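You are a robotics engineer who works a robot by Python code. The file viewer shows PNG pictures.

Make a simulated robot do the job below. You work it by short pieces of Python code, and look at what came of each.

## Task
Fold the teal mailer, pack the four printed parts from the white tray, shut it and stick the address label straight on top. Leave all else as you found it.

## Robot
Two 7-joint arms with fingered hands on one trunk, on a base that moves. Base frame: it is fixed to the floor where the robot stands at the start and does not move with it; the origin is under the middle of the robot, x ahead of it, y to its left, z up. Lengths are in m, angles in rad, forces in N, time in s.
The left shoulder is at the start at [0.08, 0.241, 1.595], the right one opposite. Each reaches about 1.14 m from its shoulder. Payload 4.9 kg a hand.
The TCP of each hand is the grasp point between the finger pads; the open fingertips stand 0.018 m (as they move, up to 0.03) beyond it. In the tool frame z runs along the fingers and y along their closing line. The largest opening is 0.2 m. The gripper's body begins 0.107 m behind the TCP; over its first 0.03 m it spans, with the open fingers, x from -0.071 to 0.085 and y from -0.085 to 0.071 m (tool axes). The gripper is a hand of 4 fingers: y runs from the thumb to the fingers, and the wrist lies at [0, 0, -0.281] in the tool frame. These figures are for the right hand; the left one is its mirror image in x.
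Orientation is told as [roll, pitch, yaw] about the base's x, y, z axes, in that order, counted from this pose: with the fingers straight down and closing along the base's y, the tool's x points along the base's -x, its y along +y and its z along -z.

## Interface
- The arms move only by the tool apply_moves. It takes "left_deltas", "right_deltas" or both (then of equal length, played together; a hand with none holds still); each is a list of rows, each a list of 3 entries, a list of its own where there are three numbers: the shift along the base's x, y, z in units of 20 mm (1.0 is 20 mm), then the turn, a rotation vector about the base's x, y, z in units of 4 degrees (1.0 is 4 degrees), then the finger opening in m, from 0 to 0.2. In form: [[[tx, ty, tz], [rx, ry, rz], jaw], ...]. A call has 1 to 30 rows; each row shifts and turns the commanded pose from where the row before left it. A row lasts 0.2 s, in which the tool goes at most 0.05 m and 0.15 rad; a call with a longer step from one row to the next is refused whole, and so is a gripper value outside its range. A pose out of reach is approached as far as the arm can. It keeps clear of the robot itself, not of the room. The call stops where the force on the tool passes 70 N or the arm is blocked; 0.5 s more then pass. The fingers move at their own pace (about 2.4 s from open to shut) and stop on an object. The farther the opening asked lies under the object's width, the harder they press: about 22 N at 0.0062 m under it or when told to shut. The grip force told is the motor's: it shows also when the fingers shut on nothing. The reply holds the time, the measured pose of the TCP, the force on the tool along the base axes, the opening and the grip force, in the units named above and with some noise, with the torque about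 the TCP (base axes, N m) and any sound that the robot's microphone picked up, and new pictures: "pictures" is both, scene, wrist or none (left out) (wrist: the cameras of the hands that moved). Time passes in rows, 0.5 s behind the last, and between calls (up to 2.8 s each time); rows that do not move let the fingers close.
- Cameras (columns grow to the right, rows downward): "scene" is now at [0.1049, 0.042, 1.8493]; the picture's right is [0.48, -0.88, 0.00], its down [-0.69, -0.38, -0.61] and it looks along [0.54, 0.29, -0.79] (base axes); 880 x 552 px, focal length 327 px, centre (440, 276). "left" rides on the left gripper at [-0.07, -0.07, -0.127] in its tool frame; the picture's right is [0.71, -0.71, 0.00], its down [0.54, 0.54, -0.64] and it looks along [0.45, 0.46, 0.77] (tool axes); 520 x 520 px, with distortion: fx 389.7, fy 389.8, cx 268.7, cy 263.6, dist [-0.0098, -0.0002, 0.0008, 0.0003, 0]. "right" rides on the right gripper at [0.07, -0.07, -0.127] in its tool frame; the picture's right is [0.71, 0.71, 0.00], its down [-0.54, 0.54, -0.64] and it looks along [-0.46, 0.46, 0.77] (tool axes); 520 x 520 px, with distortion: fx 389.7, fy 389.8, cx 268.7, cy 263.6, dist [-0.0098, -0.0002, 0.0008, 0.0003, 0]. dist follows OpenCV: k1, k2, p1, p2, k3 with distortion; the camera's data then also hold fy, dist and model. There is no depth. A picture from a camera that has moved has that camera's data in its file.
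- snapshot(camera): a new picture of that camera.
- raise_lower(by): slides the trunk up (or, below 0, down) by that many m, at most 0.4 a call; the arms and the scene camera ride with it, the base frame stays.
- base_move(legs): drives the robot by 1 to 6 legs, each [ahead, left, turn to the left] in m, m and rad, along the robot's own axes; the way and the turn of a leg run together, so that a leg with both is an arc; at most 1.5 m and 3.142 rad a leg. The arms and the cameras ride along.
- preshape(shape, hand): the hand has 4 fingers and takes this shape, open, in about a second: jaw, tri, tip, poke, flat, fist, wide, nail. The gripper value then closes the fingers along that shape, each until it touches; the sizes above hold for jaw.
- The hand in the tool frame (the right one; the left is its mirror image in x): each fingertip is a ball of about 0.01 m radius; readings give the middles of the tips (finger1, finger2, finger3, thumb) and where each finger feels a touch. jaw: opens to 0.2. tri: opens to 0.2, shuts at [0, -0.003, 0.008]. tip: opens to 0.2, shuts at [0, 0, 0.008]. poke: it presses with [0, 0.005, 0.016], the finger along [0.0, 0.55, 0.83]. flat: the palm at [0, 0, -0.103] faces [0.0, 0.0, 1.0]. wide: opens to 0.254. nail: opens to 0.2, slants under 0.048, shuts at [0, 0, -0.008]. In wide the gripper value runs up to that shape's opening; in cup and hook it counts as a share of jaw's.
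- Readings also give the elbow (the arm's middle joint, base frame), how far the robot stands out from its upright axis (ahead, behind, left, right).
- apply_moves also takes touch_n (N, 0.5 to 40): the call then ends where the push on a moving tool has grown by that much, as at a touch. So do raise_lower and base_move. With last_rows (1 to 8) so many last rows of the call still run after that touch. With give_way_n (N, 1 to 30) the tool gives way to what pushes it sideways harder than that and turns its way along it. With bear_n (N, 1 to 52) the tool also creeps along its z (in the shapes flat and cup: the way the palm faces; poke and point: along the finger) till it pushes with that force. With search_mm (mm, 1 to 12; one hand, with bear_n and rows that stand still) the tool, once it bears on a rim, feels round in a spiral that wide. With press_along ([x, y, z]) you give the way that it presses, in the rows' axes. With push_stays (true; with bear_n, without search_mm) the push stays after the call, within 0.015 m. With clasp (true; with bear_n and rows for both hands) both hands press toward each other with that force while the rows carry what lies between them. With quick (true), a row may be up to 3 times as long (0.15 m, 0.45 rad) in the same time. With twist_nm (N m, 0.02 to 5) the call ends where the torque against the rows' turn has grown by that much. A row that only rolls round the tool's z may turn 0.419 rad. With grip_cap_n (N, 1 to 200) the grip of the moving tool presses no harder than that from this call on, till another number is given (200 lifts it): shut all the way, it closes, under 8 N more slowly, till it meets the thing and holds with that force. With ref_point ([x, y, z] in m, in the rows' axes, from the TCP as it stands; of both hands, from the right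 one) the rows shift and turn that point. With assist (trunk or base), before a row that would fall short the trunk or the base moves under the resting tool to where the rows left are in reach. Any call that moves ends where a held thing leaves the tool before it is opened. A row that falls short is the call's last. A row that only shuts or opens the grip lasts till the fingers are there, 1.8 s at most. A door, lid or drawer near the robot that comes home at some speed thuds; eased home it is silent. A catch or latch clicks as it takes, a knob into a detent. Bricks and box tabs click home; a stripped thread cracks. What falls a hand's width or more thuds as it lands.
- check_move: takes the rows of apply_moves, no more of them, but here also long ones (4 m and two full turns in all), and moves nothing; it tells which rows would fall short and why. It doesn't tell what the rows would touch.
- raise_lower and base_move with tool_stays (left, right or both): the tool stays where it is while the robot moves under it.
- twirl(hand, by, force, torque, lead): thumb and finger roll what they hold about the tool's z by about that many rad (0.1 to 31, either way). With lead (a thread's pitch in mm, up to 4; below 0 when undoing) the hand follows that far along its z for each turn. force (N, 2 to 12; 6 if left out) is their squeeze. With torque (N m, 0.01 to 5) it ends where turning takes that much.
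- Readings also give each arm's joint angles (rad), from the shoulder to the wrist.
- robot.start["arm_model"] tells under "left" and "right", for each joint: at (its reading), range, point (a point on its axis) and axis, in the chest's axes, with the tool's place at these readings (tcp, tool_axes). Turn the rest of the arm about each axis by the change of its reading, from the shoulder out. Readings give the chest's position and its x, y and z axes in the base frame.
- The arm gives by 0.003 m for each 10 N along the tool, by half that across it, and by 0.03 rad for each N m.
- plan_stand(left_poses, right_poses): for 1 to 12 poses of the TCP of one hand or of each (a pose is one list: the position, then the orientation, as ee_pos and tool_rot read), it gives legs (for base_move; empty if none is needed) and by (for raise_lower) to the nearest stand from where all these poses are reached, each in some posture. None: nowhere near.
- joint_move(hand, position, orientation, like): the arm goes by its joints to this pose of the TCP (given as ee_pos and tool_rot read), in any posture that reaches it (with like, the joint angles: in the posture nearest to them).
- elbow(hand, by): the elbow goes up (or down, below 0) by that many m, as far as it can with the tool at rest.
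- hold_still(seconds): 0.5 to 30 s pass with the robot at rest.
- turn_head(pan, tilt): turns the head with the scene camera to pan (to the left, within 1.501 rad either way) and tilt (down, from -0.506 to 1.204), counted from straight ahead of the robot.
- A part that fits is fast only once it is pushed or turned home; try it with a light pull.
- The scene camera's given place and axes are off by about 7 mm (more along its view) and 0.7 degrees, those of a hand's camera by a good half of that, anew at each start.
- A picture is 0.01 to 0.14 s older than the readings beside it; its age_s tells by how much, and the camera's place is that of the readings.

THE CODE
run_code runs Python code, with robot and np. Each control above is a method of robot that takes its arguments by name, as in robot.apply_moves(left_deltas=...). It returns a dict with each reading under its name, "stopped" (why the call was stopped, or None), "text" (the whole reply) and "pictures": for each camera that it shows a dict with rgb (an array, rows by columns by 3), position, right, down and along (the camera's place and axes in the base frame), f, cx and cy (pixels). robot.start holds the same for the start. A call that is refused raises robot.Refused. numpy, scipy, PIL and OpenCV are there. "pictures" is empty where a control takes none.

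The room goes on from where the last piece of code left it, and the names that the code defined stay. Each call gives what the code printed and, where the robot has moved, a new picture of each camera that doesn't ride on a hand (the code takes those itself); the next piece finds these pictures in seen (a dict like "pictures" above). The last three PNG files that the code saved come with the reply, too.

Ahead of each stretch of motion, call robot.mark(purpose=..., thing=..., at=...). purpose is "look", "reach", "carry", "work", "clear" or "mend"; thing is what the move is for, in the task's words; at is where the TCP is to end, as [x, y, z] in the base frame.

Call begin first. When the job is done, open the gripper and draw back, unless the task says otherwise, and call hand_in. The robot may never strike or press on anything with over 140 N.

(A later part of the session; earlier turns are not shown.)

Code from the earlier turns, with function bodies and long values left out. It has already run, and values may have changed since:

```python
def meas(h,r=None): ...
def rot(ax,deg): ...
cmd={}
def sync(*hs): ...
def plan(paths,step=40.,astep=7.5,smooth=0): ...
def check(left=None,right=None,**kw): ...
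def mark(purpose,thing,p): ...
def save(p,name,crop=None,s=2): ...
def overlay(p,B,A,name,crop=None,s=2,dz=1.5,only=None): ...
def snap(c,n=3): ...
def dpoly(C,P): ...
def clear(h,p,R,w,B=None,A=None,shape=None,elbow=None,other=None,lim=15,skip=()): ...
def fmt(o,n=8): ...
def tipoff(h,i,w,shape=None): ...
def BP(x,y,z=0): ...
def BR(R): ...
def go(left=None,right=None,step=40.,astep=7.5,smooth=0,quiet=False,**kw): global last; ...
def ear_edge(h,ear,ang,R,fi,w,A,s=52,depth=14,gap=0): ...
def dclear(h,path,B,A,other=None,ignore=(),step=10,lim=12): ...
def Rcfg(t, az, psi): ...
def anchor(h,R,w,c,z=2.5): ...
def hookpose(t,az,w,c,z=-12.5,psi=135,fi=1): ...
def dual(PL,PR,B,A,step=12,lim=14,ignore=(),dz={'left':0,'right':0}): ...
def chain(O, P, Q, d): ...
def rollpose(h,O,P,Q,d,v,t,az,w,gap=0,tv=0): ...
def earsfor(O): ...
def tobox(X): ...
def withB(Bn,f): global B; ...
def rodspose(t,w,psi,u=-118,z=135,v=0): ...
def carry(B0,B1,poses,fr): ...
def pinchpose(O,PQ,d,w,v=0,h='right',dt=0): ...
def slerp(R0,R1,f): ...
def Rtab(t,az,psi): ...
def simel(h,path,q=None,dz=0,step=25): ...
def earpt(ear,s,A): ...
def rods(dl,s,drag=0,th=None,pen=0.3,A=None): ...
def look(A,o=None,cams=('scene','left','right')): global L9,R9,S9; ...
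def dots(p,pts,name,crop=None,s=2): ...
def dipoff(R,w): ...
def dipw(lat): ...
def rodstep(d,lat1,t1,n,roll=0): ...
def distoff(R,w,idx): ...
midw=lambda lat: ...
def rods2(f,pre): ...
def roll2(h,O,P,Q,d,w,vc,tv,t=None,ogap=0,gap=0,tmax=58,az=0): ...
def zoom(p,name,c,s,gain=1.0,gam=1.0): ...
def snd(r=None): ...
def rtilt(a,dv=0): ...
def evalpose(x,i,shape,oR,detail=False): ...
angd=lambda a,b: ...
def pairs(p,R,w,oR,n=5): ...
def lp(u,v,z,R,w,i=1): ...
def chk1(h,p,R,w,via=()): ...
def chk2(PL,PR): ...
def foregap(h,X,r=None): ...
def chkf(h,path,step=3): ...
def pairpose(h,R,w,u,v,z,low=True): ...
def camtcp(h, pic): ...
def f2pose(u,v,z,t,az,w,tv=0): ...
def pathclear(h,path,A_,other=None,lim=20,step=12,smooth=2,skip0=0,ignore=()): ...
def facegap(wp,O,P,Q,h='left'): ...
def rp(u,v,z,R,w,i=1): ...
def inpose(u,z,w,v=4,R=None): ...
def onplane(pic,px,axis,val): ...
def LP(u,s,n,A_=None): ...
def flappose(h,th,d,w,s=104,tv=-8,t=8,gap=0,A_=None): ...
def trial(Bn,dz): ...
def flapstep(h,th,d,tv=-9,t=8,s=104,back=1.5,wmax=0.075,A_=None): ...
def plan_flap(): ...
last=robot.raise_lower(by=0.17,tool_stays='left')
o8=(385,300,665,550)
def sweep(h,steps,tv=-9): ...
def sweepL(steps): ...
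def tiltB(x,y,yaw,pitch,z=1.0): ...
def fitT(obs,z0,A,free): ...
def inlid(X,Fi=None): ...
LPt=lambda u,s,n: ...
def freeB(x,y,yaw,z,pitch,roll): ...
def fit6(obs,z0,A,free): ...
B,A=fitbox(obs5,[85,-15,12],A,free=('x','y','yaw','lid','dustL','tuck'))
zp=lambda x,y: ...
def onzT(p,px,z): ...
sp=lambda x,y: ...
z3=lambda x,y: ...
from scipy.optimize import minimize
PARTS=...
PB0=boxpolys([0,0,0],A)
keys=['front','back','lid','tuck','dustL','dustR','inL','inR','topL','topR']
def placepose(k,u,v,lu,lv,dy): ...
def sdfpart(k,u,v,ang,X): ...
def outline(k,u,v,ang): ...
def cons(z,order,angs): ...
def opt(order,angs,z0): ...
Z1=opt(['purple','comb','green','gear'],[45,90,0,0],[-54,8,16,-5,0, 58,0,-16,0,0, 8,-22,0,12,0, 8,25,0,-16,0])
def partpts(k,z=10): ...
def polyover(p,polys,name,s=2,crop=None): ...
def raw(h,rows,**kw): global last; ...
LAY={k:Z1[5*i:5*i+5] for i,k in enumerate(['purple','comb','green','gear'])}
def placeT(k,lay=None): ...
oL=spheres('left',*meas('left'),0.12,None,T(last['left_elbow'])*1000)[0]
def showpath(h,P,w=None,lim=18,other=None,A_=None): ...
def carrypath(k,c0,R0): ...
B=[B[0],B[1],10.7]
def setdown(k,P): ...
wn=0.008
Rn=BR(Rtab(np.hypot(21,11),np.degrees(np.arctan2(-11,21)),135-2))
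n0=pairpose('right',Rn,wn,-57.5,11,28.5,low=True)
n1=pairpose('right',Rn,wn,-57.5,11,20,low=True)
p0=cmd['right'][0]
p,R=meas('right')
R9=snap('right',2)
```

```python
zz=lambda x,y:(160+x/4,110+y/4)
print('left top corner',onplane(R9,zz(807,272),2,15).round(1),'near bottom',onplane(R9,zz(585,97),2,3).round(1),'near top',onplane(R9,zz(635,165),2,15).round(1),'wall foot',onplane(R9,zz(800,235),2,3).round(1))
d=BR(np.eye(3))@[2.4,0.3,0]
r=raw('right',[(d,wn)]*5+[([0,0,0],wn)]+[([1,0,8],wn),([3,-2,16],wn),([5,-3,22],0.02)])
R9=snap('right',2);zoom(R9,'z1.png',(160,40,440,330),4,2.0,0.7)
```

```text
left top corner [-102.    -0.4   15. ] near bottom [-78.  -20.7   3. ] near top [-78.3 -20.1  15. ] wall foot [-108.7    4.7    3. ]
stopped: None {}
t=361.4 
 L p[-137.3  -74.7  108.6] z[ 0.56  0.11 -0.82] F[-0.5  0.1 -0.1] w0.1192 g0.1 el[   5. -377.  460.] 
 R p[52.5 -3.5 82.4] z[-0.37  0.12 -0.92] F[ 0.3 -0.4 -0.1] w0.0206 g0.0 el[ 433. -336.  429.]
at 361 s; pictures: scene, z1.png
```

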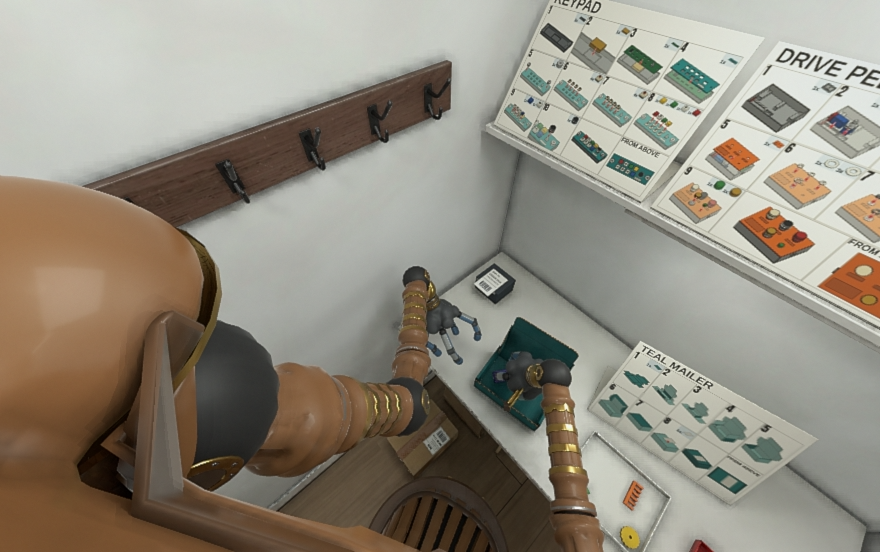

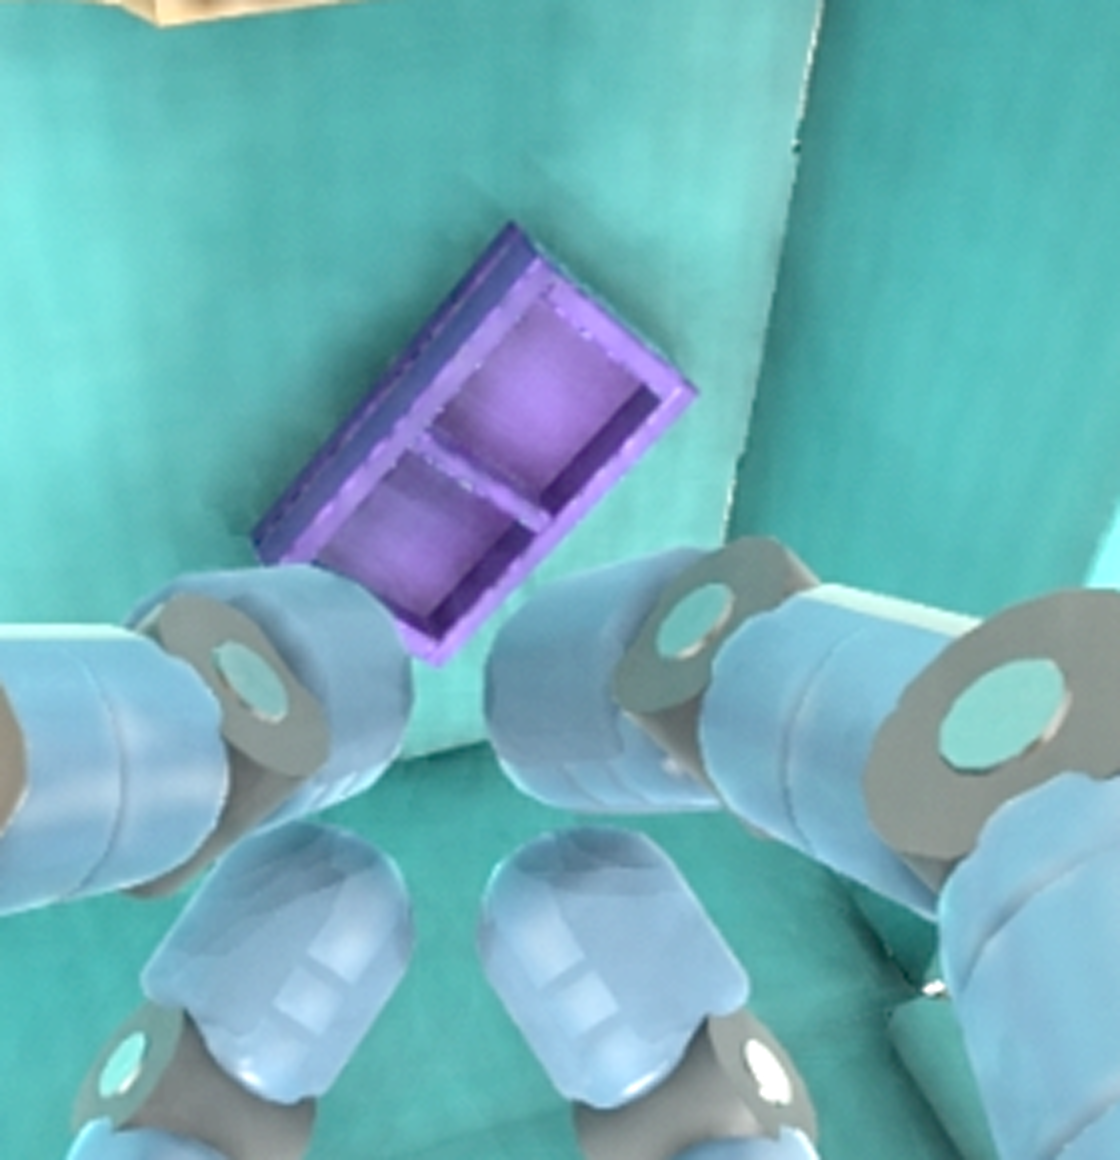

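```python
zz=lambda x,y:(160+x/4,40+y/4)
for n,q,z in (('left top',(700,390),15),('near bottom',(513,222),3),('near top',(540,262),15),('far top',(437,668),15),('right bottom',(250,537),3),('foot1',(797,150),3),('foot2',(735,470),3),('back foot',(440,752),3)): print(n,onplane(R9,zz(*q),2,z).round(1))
look(A,cams=('scene','left'))
```

```text
left top [-90.4   1.   15. ]
near bottom [-66.7 -21.1   3. ]
near top [-65.3 -22.1  15. ]
far top [-52.4  40.3  15. ]
right bottom [-28.6  18.4   3. ]
foot1 [-106.7  -24.1    3. ]
foot2 [-106.1   25.7    3. ]
back foot [-57.6  71.4   3. ]
at 361 s; pictures: s9o.png, l9o.png
```

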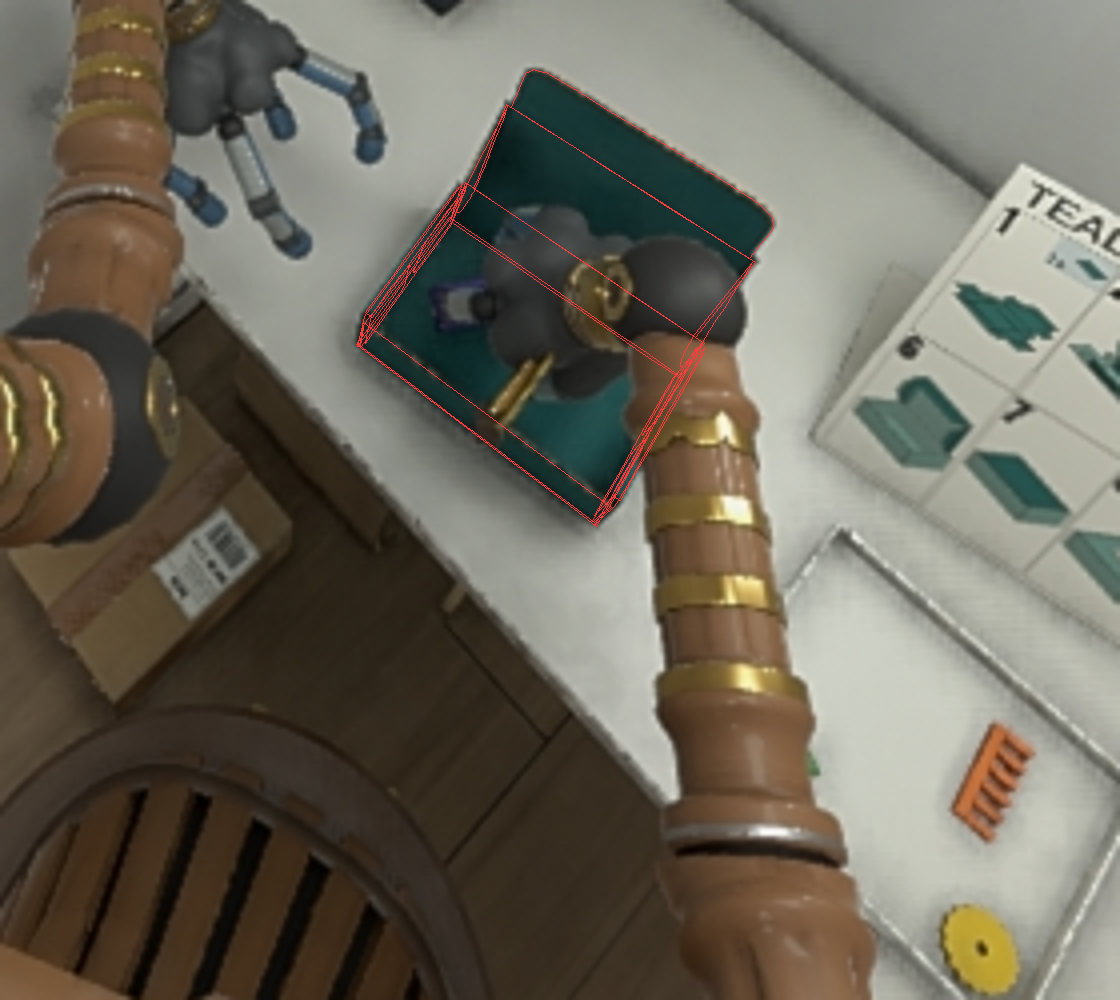

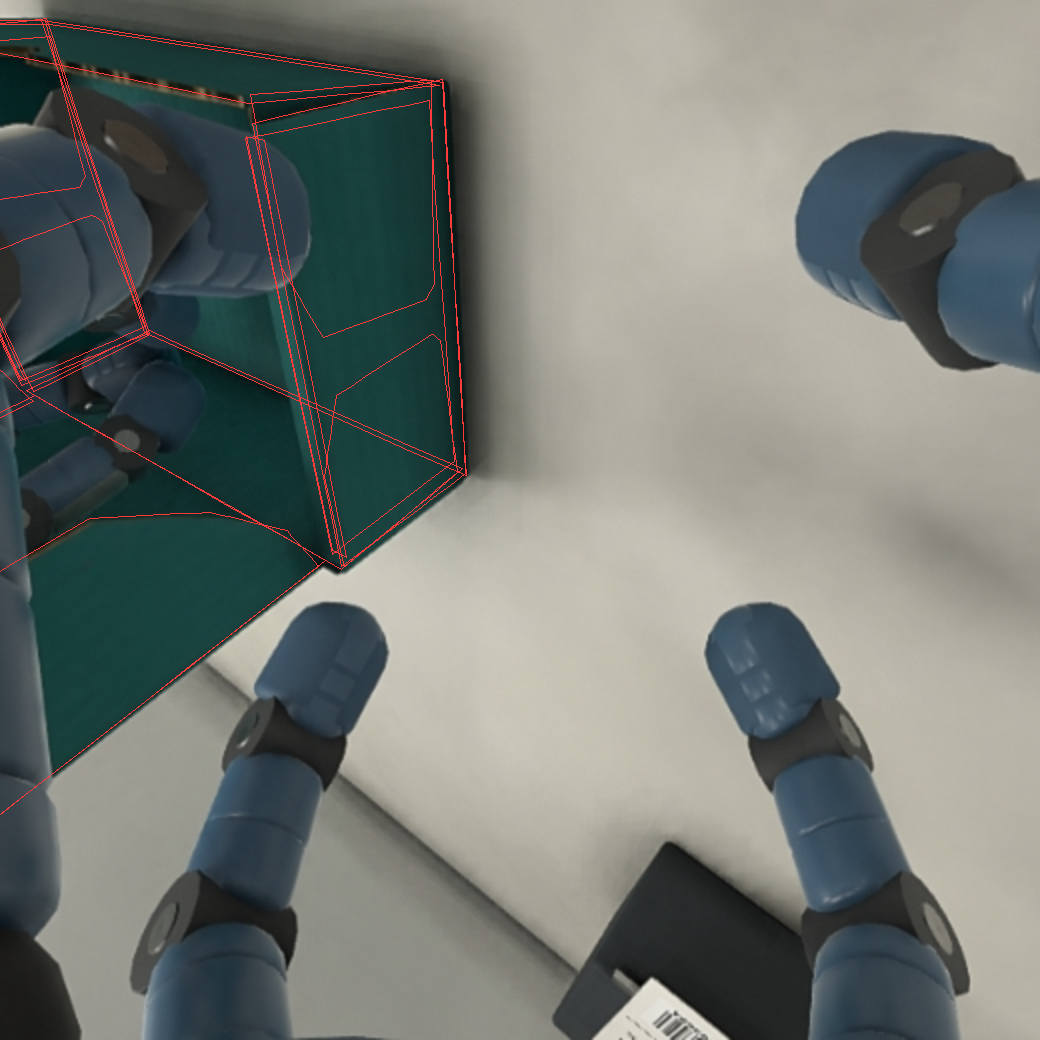

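```python
B=[82.6,-4.2,10.3]
PARTS['purple'].update(L=55,Wd=34.5)
HT={'purple':15,'comb':13,'green':12,'gear':12}
def sdfpart(k,u,v,ang,X):
    d=(X[:,:2]-[u,v])@rot([0,0,1],ang)[:2,:2]
    if k=='gear': h=np.linalg.norm(d,axis=1)-23.5
    else:
        q=np.abs(d)-[PARTS[k]['L']/2,PARTS[k]['Wd']/2];h=np.linalg.norm(np.maximum(q,0),axis=1)+np.minimum(q.max(1),0)
    z=X[:,2]-HT[k]
    return np.hypot(np.maximum(h,0),np.maximum(z,0))+np.minimum(np.maximum(h,z),0)
DONE=[('purple',-59,9.3,46)]
def cons(z,order,angs):
    out=[];done=list(DONE)
    for i,k in enumerate(order):
        u,v,lu,lv,dy=z[5*i:5*i+5];p,R,S=placepose(k,u,v,lu,lv,dy)
        out+= [ (dpoly(S[:,:3],PB0[q])-1.5-S[:,3]).min() for q in keys]
        O=outline(k,u,v,angs[i]+dy);out+=[88-np.abs(O[:,0]).max(),O[:,1].min()+50,70-O[:,1].max()]
        for q in done: out+=[(sdfpart(*q,S[:,:3])-S[:,3]).min()+3,sdfpart(*q,O).min()]
        done.append((k,u,v,angs[i]+dy))
    return np.array(out)
def opt(order,angs,z0):
    n=len(order);bnd=[(-70,70),(-40,40),(-18,18),(-18,18),(-15,15)]*n+[(-20,20)]
    s=minimize(lambda z:-z[-1]+0.002*(z[:-1].reshape(n,5)[:,2:4]**2).sum(),np.r_[z0,0],method='SLSQP',bounds=bnd,constraints={'type':'ineq','fun':lambda z:cons(z[:-1],order,angs)-z[-1]},options={'maxiter':35,'eps':0.05})
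    print(order,angs,'min',cons(s.x[:-1],order,angs).min().round(1));print(s.x[:-1].reshape(n,5).round());return s.x[:-1]
Z2=opt(['comb','green','gear'],[90,0,0],Z1[5:])
```

```text
['comb', 'green', 'gear'] [90, 0, 0] min 3.0
[[ 59.   0. -18.  -3.   2.]
 [ 11. -13. -10.   2.  -6.]
 [ -3.  28. -10. -16.   3.]]
at 361 s; pictures: none, as the robot has not moved
```

```python
for i,k_ in enumerate(['comb','green','gear']): LAY[k_]=Z2[5*i:5*i+5]
def outpath(c1,R1,w1,zend=40):
    p0,R0=cmd['right'][0],cmd['right'][1];b=tobox(p0)
    return [(BP(b[0]+6,min(b[1],0)-18,116),R0,w1*0.6,22),(BP(60,-72,120),slerp(R0,R1,0.2),w1*0.6,38),(BP(200,-76,122),slerp(R0,R1,0.55),w1,44),([c1[0]-22,c1[1]-14,95],R1,w1,42),([c1[0],c1[1],zend+14],R1,w1,24),([c1[0],c1[1],zend],R1,w1,14)]
k='comb';c=PARTS[k]['c'];Rk=Rtab(0,0,135+PARTS[k]['ax']-90)
OP=outpath(c,Rk,0.066)
o=pathclear('right',OP,A,oL,lim=16,step=40,ignore=('tray',));print(fmt(o,14))
if min(list(o.values())+[99])>4:
    mark('reach','orange printed comb',[c[0],c[1],24])
    r=go(right=OP,smooth=2,astep=6);snd(r)
    R9=snap('right',2);polyover(R9,[partpts(q,12) for q in ('comb','green','gear')],'r9.png')
    S9=snap('scene',3);overlay(S9,B,A,'s9o.png',o8,4)
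```

```text
t=365.9 
 L p[-135.8  -74.6  110.1] z[ 0.56  0.11 -0.82] F[-0.4 -0.1  1.1] w0.1192 g0.0 el[   1. -373.  460.] 
 R p[500.8  22.1  38.9] z[-0.01  0.   -1.  ] F[-0.3  0.3  0.2] w0.0669 g0.1 el[ 564. -369.  437.] 
SOUND: []
at 366 s; pictures: scene, r9.png, s9o.png
```

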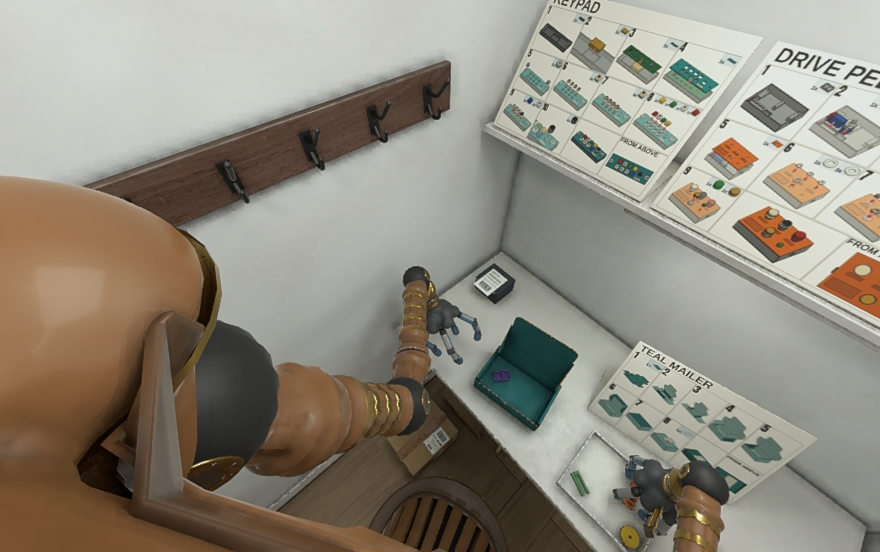

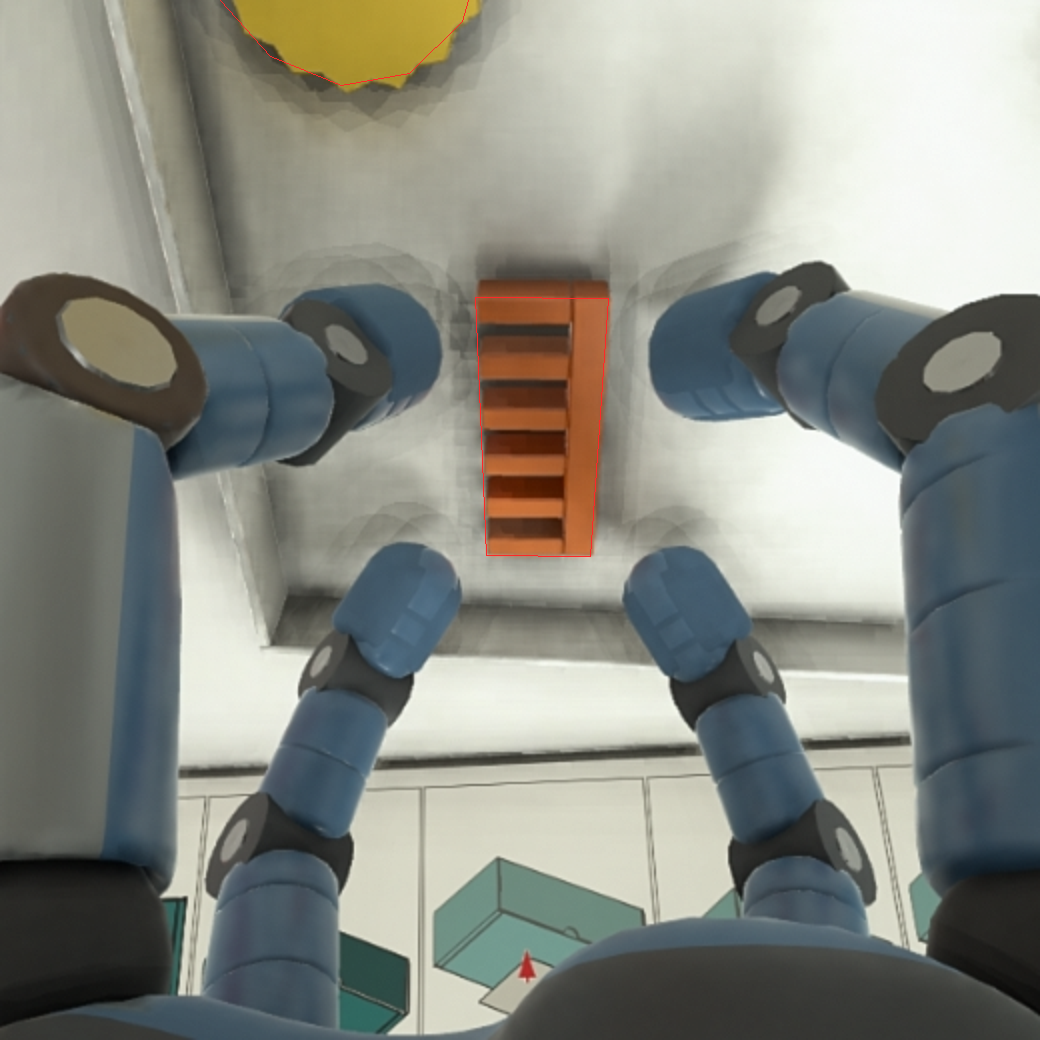

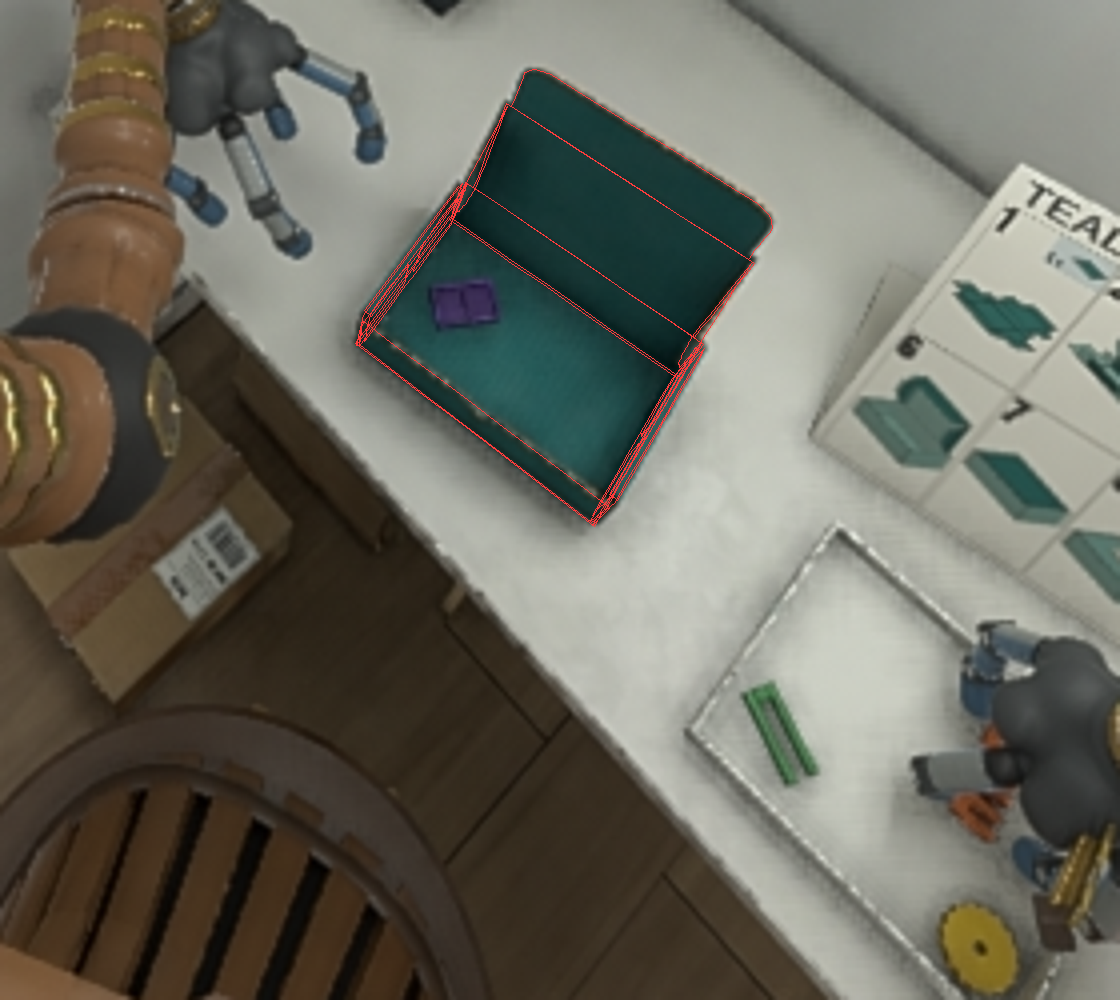

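```python
def grab(c,Rk,w,zg=23.8):
    e=cmd['right'][0]-meas('right')[0]
    r=go(right=[(np.r_[c,zg+4]+e,Rk,w,7),(np.r_[c,zg]+e,Rk,w,2.5),(None,None,0.0),(None,),(None,)],grip_cap_n=8)
    print(r['right_fingertips']);snd(r)
    global R9
    R9=snap('right',2);save(R9,'r9.png',None,2)
grab(c,Rk,0.066)
```

```text
t=368.6 
 L p[-135.9  -75.   110.1] z[ 0.56  0.11 -0.82] F[0.1 0.1 0.2] w0.1192 g0.0 el[   1. -373.  460.] 
 R p[501.5  24.   26.4] z[-0.01  0.   -1.  ] F[ 0.2 -0.2  2.3] w0.0402 g5.4 el[ 561. -371.  435.] touch [[488.0, 3.0, 15.0], [484.0, 41.0, 15.0], [512.0, 41.0, 14.0], [516.0, 7.0, 14.0]]
[[0.0291, 0.0019, 0.0068], [0.0021, 0.0279, 0.0058], [-0.025, -0.0017, 0.0064], [-0.0003, -0.0257, 0.0072]]
SOUND: []
at 369 s; pictures: scene, r9.png
```

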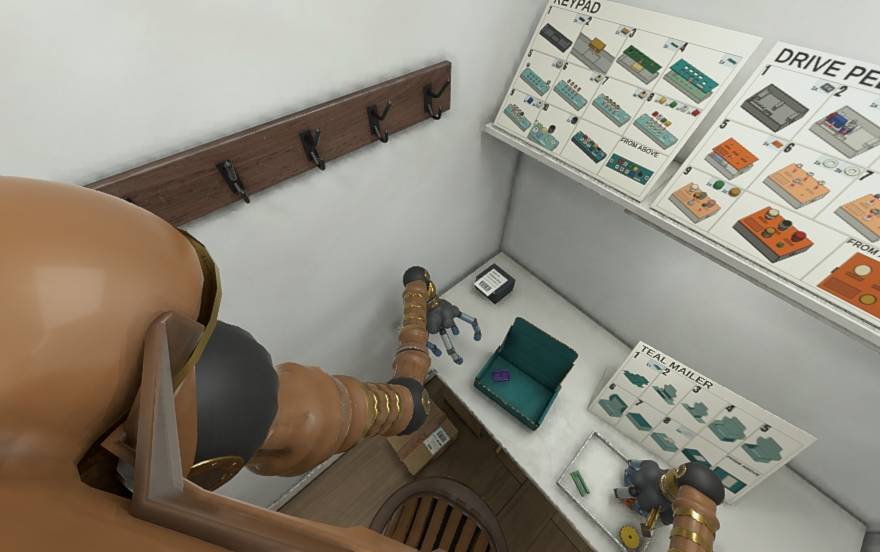

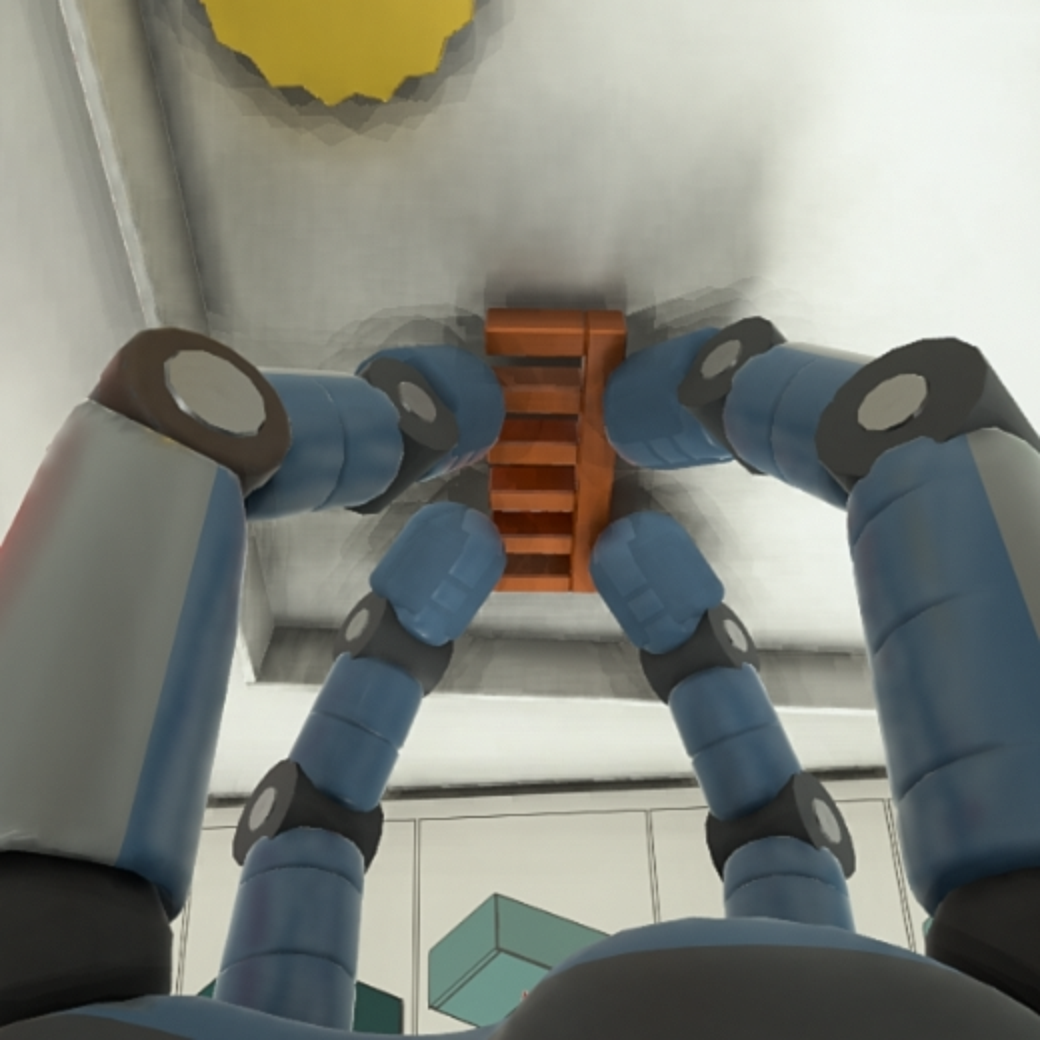

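```python
mark('mend','orange printed comb: grip it lower',[c[0],c[1],23])
def floorgrip(w,n=7,pre=None,back=0.7):
    r=raw('right',(pre or [])+[([0,0,-1.2],w)]*n+[([0,0,back],w)],touch_n=1.8,last_rows=1)
    print([l for l in r['text'].split('\n') if 'a touch' in l])
    r=raw('right',[([0,0,0],0.0)]*3,grip_cap_n=8);print(r['right_fingertips'])
    global R9
    R9=snap('right',2);save(R9,'r9.png',None,2)
r=raw('right',[([0,0,0],0.056)])
floorgrip(0.056)
```

```text
stopped: None {}
t=370.4 
 L p[-135.8  -74.6  110.2] z[ 0.56  0.11 -0.82] F[0.1 0.  0.3] w0.1192 g0.0 el[   1. -373.  460.] 
 R p[500.6  23.4  27.4] z[-0.01 -0.   -1.  ] F[0.1 0.2 0.8] w0.0564 g0.2 el[ 560. -371.  436.] 
stopped: None {}
t=371.7 
 L p[-135.9  -74.6  110.2] z[ 0.56  0.11 -0.82] F[-0.1  0.1 -0.2] w0.1192 g0.1 el[   1. -373.  460.] 
 R p[501.1  24.5  23. ] z[-0.01 -0.   -1.  ] F[ 0.2 -0.7  0.5] w0.0565 g0.1 el[ 561. -369.  436.] 
['a touch in row 3; it went on from row 8']
stopped: None {}
t=373.0 
 L p[-135.7  -74.5  110.2] z[ 0.56  0.11 -0.82] F[-0.1  0.3  0.1] w0.1192 g0.0 el[   1. -373.  460.] 
 R p[501.3  24.6  23.1] z[-0.01 -0.   -1.  ] F[-0.   0.1  0.4] w0.0438 g7.7 el[ 561. -369.  436.] touch [[489.0, 4.0, 13.0], [485.0, 41.0, 13.0], [513.0, 44.0, 14.0], [517.0, 6.0, 14.0]]
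[[0.0289, 0.0027, 0.0073], [0.0021, 0.0281, 0.0066], [-0.0281, -0.0021, 0.0071], [0.0001, -0.0279, 0.0071]]
at 373 s; pictures: scene, r9.png
```

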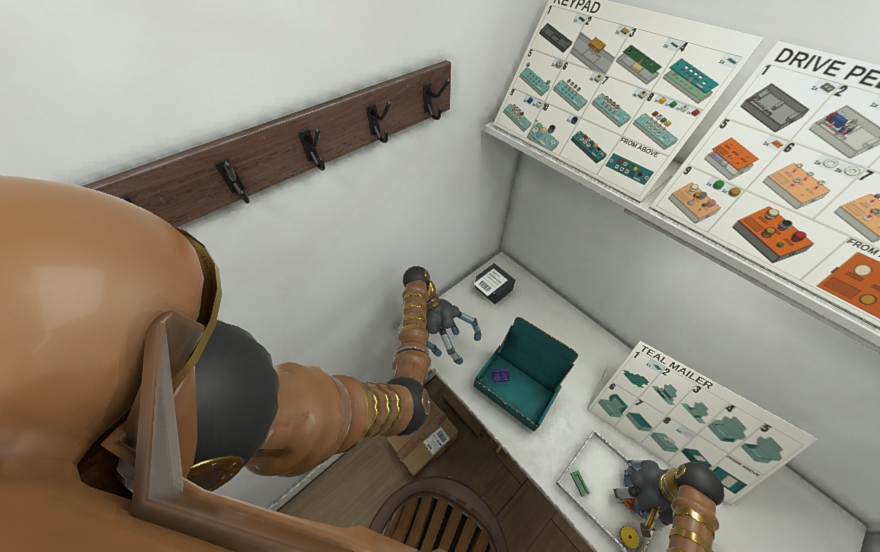

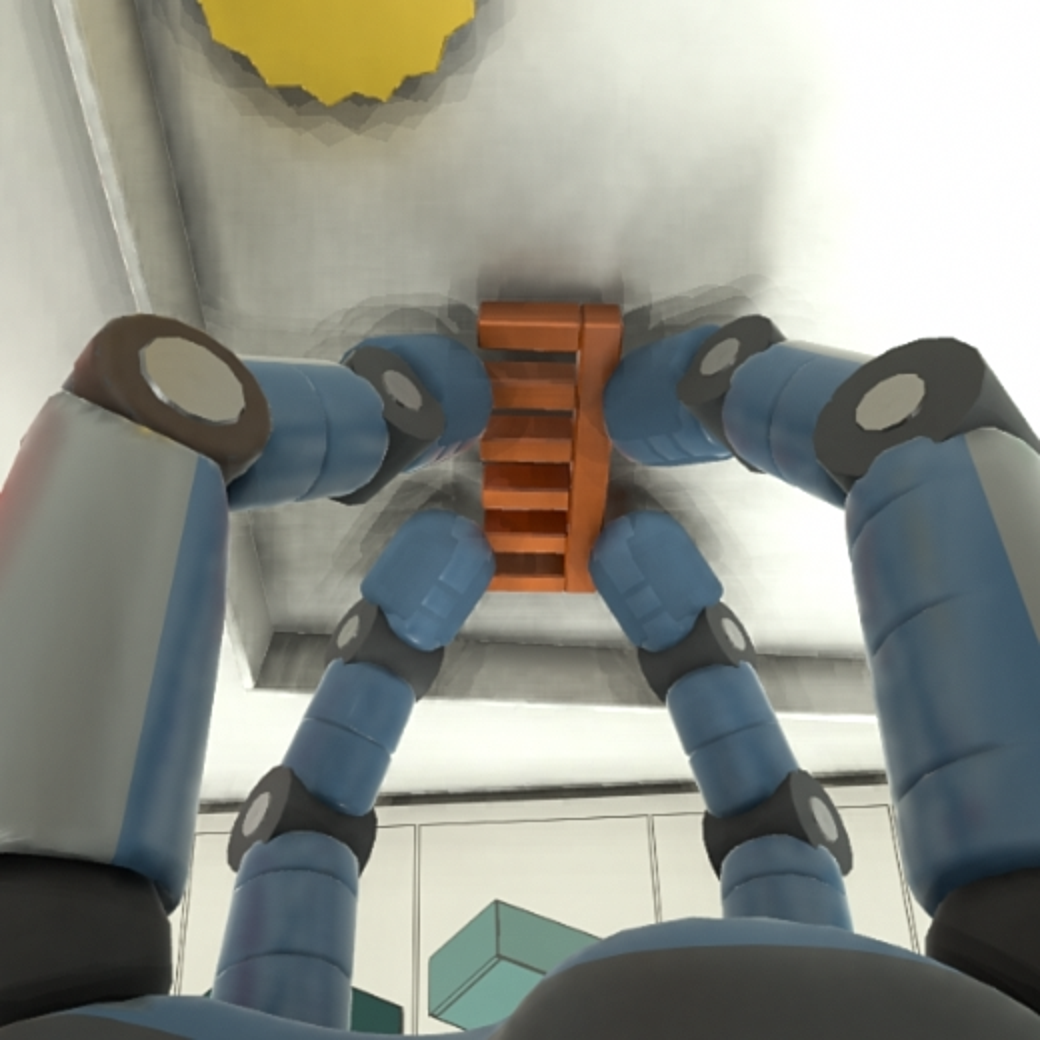

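```python
def placeT(k,lay=None,zlow=15.8):
    p,R,S=placepose(k,*(LAY[k] if lay is None else lay));tp=np.array(last['right_fingertips'])*1000
    p=p.copy();p[2]=zlow-(tp@R.T)[:,2].min();return BP(*p),BR(R)
def carrypath(k,c0,R0):
    pf,Rf=placeT(k);ax=-Rf[:,2]
    up=lambda d:pf+ax*d*0.7+np.array([0,0,d*0.3])
    pre=up(86);pb1=tobox(pre)
    P=[([c0[0],c0[1],33],R0,None,5),([c0[0]-8,c0[1]-8,70],R0,None,19),(BP(200,-76,120),slerp(R0,Rf,0.45),None,42)]
    P+=[(BP(min(pb1[0]+50,66),-72,118),slerp(R0,Rf,0.8),None,38),(pre,Rf,None,24),(up(45),Rf,None,21),(up(18),Rf,None,14),(up(5),Rf,None,7),(pf,Rf,None,3)]
    return P
CP=carrypath('comb',c,Rk)
o={}
for s in plan({'right':CP},40,6,2)['right'][6:]:
    for q,v in clear('right',s[0],s[1],0.04,B,A,None,None,oL,lim=14).items(): o[q]=min(o.get(q,99),v)
print(fmt(o,14),tobox(CP[-1][0]).round(1))
check(right=CP)
if min(v for q,v in o.items() if 'base' not in q and 'table' not in q)>3:
    mark('carry','orange printed comb',CP[-1][0])
    r=go(right=CP,smooth=2,astep=6);snd(r)
    p,R=meas('right');print([tobox(p+R@np.array(t)*1000).round(1) for t in last['right_fingertips']])
    R9=snap('right',2);overlay(R9,B,A,'r9o.png',None,2)
```

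```text
f1t-base:2 palm-lid:3 f2t-base:3 f1t-table:4 f2t-table:6 f3p-dustR:7 f1d-base:7 palm-tuck:8 f4m-inR:8 f4m-topR:8 f2d-base:9 f3m-dustR:9 f1d-table:10 f4p-topR:11 [54.3 -0.3 30.3]
27 rows: every row is in reach
right fingertips at the last pose, as now bent (base frame): [[0.708, 0.309, 0.867], [0.741, 0.326, 0.869], [0.76, 0.291, 0.882], [0.726, 0.273, 0.88]]
t=374.6 stopped in row 6 (right hand): the held thing left the tool; the commanded 
 L p[-135.9  -74.1  110. ] z[ 0.56  0.11 -0.82] F[0.5 0.6 0.5] w0.1192 g0.0 el[   1. -373.  460.] 
 R p[490.9  18.2  60. ] z[ 0.   -0.01 -1.  ] F[-1.3 -0.2 -0.3] w0.0295 g0.0 el[ 572. -378.  439.] 
SOUND: []
[array([387.6, -66.3,  51.8]), array([390. , -32.7,  51.8]), array([422.6, -36.1,  51.5]), array([421.4, -69.9,  52.1])]
at 375 s; pictures: scene, r9o.png
```

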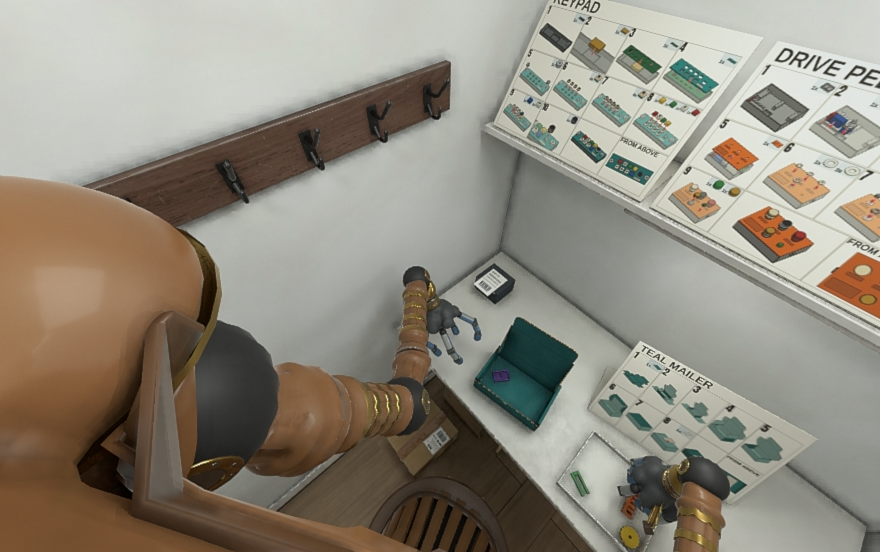

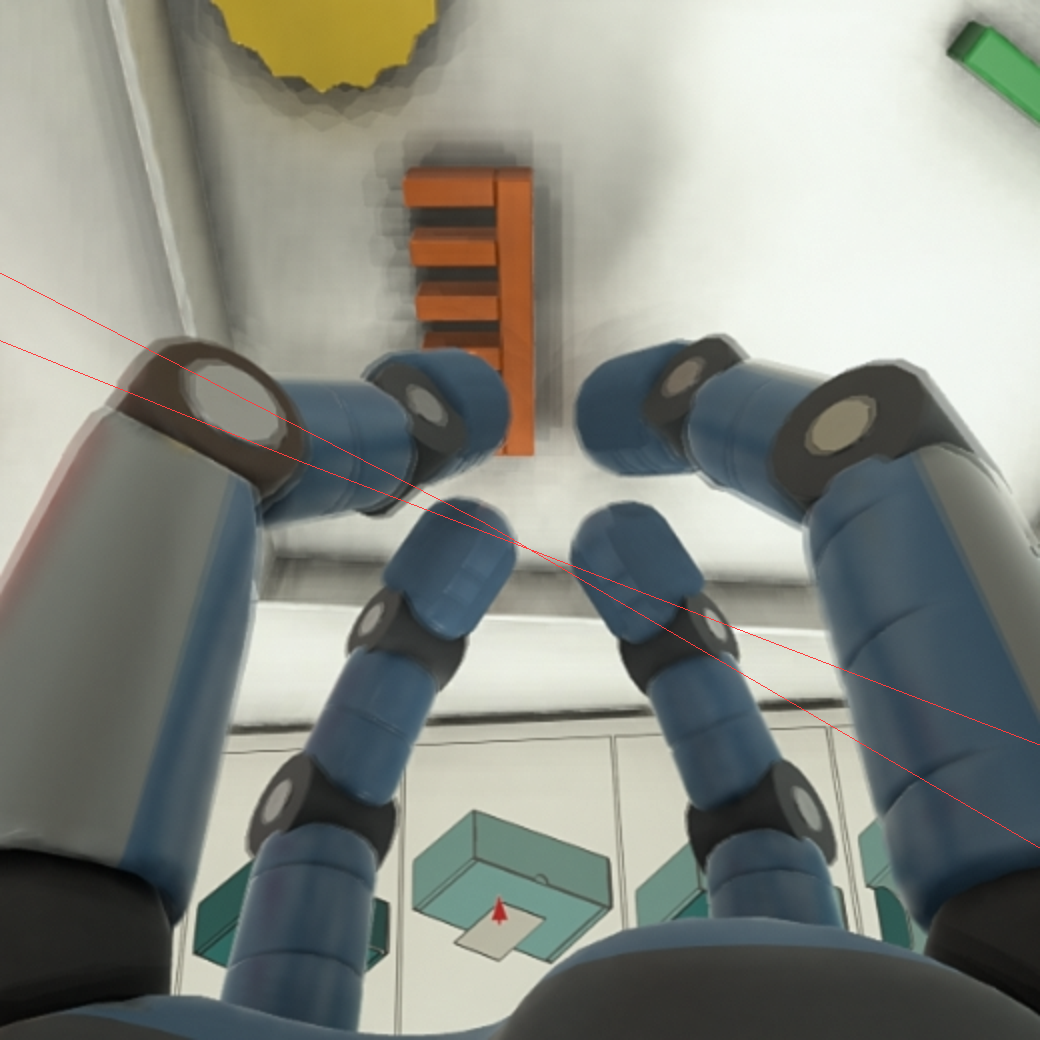

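```python
sync('right');cmd['right'][2]=0.0
zoom(R9,'z1.png',(180,70,300,240),6,1.0,1.0)
for q,z in [((405,183),12.5),((532,183),12.5),((535,455),12.5),((408,168),3.8),((531,168),3.8)]: print(onzT(R9,(q[0]/2,q[1]/2),z).round(1))
```

```text
[525.7 -30.6  12.5]
[498.6 -33.6  12.5]
[490.3  36.4  12.5]
[526.2 -31.2   3.8]
[499.  -34.3   3.8]
at 375 s; pictures: z1.png
```

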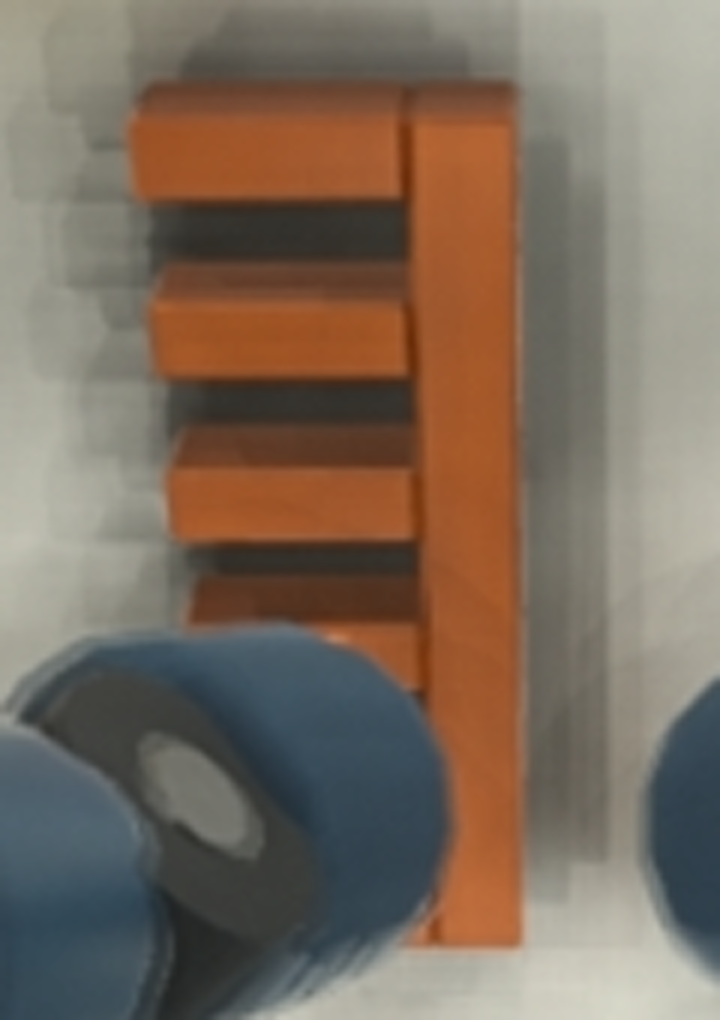

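```python
PARTS['comb'].update(c=np.array([508.,2.9]),ax=96.7);c=PARTS['comb']['c'];Rk=Rtab(0,0,135+6.7)
mark('mend','orange printed comb: grip it again',[c[0],c[1],22])
r=go(right=[([c[0]-2,c[1]+2,48],Rk,0.06,10),([c[0],c[1],36],Rk,0.06,8),([c[0],c[1],28],Rk,0.06,8)],smooth=1,quiet=True)
def floorgrip(w,c,n=7,cap=5,bear=3):
    e=np.r_[c-meas('right')[0][:2],0]
    r=raw('right',[(e+[0,0,-2],w)]+[([0,0,-1.2],w)]*n,touch_n=2.0)
    r=raw('right',[([0,0,0],0.0)]*4,grip_cap_n=cap,bear_n=bear);print(r['right_fingertips']);print(r.get('right_touch'))
    global R9
    R9=snap('right',2);save(R9,'r9.png',None,2)
floorgrip(0.06,c)
```

```text
stopped: stopped in row 5 (right hand): the force on the tool changed by as much as was asked; the commanded pose now lies on the row's line, as far along as the tool got {'stopped in row 5 (right hand)': "the force on the tool changed by as much as was asked; the commanded pose now lies on the row's line, as far along as the tool got"}
t=377.9 stopped in row 5 (right hand): the force on the tool changed by as much as 
 L p[-135.7  -74.5  110.1] z[ 0.56  0.11 -0.82] F[ 0.9 -1.4 -0.1] w0.1192 g0.0 el[   1. -373.  460.] 
 R p[507.3   2.2  22.2] z[ 0.    0.01 -1.  ] F[ 0.4 -0.6  0.5] w0.0607 g0.0 el[ 585. -387.  438.] 
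stopped: None {}
t=379.8 
 L p[-135.8  -74.8  110. ] z[ 0.56  0.11 -0.82] F[0.2 0.1 0.1] w0.1192 g0.0 el[   4. -373.  456.] 
 R p[508.5   0.5  23.1] z[ 0.    0.01 -1.  ] F[-0.3 -0.2  2.9] w0.0425 g5.0 el[ 585. -387.  438.] touch [[497.0, -22.0, 13.0], [492.0, 20.0, 14.0], [520.0, 22.0, 14.0], [526.0, -19.0, 13.0]]
[[0.0298, 0.0007, 0.0078], [0.0011, 0.0303, 0.0074], [-0.0297, -0.0011, 0.0085], [0.0, -0.0293, 0.0073]]
[[0.0247, -0.0044, 0.0101], [-0.0052, 0.0253, 0.0088], [-0.024, 0.005, 0.0091], [0.0047, -0.0255, 0.0097]]
at 380 s; pictures: scene, r9.png
```

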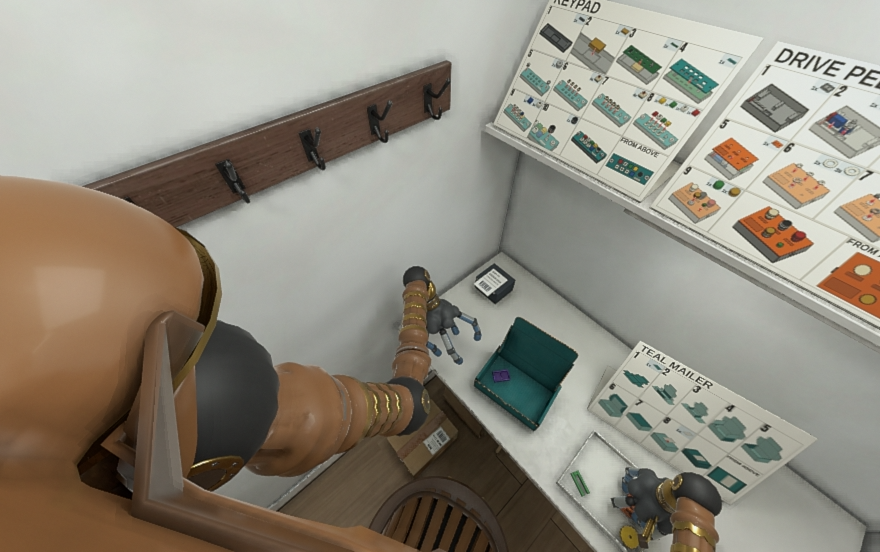

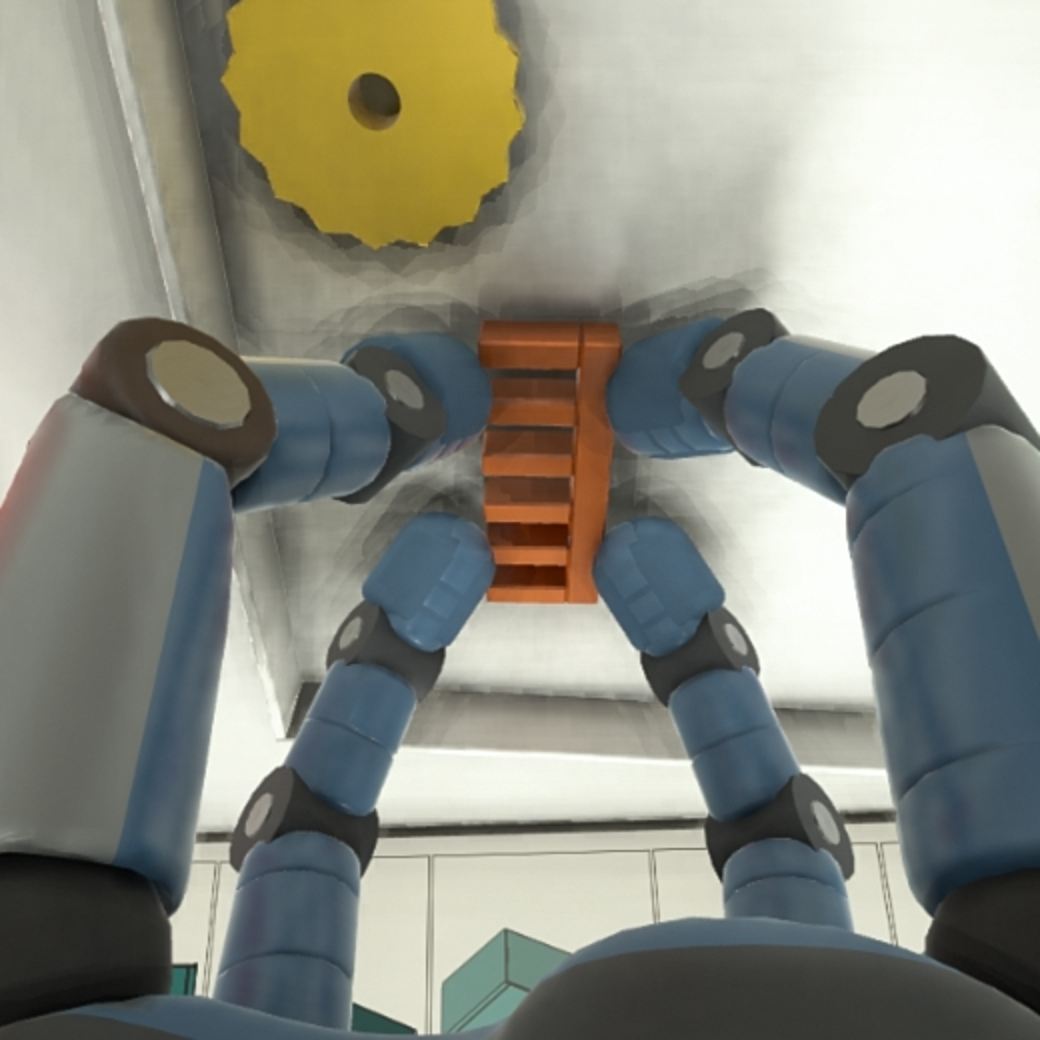

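```python
G0=R9
mark('carry','orange printed comb',placeT('comb')[0])
r=raw('right',[([0,0,4],0.0),([0,0,7],0.0),([0,0,8],0.0),([0,0,8],0.0)],grip_cap_n=3.5);print(r['right_fingertips']);print(r.get('right_touch'))
R9=snap('right',2);save(R9,'r9.png',None,2)
```

```text
stopped: None {}
t=380.9 
 L p[-135.7  -74.7  110.2] z[ 0.56  0.11 -0.82] F[-0.2  1.   0.3] w0.1192 g0.1 el[   2. -374.  455.] 
 R p[508.3   2.2  49.8] z[ 0.    0.01 -1.  ] F[ 0.2 -0.5 -0.2] w0.0427 g3.3 el[ 590. -392.  445.] touch [[496.0, -21.0, 41.0], [492.0, 22.0, 40.0], [520.0, 25.0, 40.0], [525.0, -18.0, 41.0]]
[[0.0308, -0.0003, 0.0077], [0.0009, 0.0309, 0.007], [-0.0297, -0.0011, 0.0085], [-0.0001, -0.0297, 0.0078]]
[[0.0264, -0.0049, 0.0085], [-0.0051, 0.0248, 0.01], [-0.0248, 0.0051, 0.0103], [0.005, -0.0259, 0.0087]]
at 381 s; pictures: scene, r9.png
```

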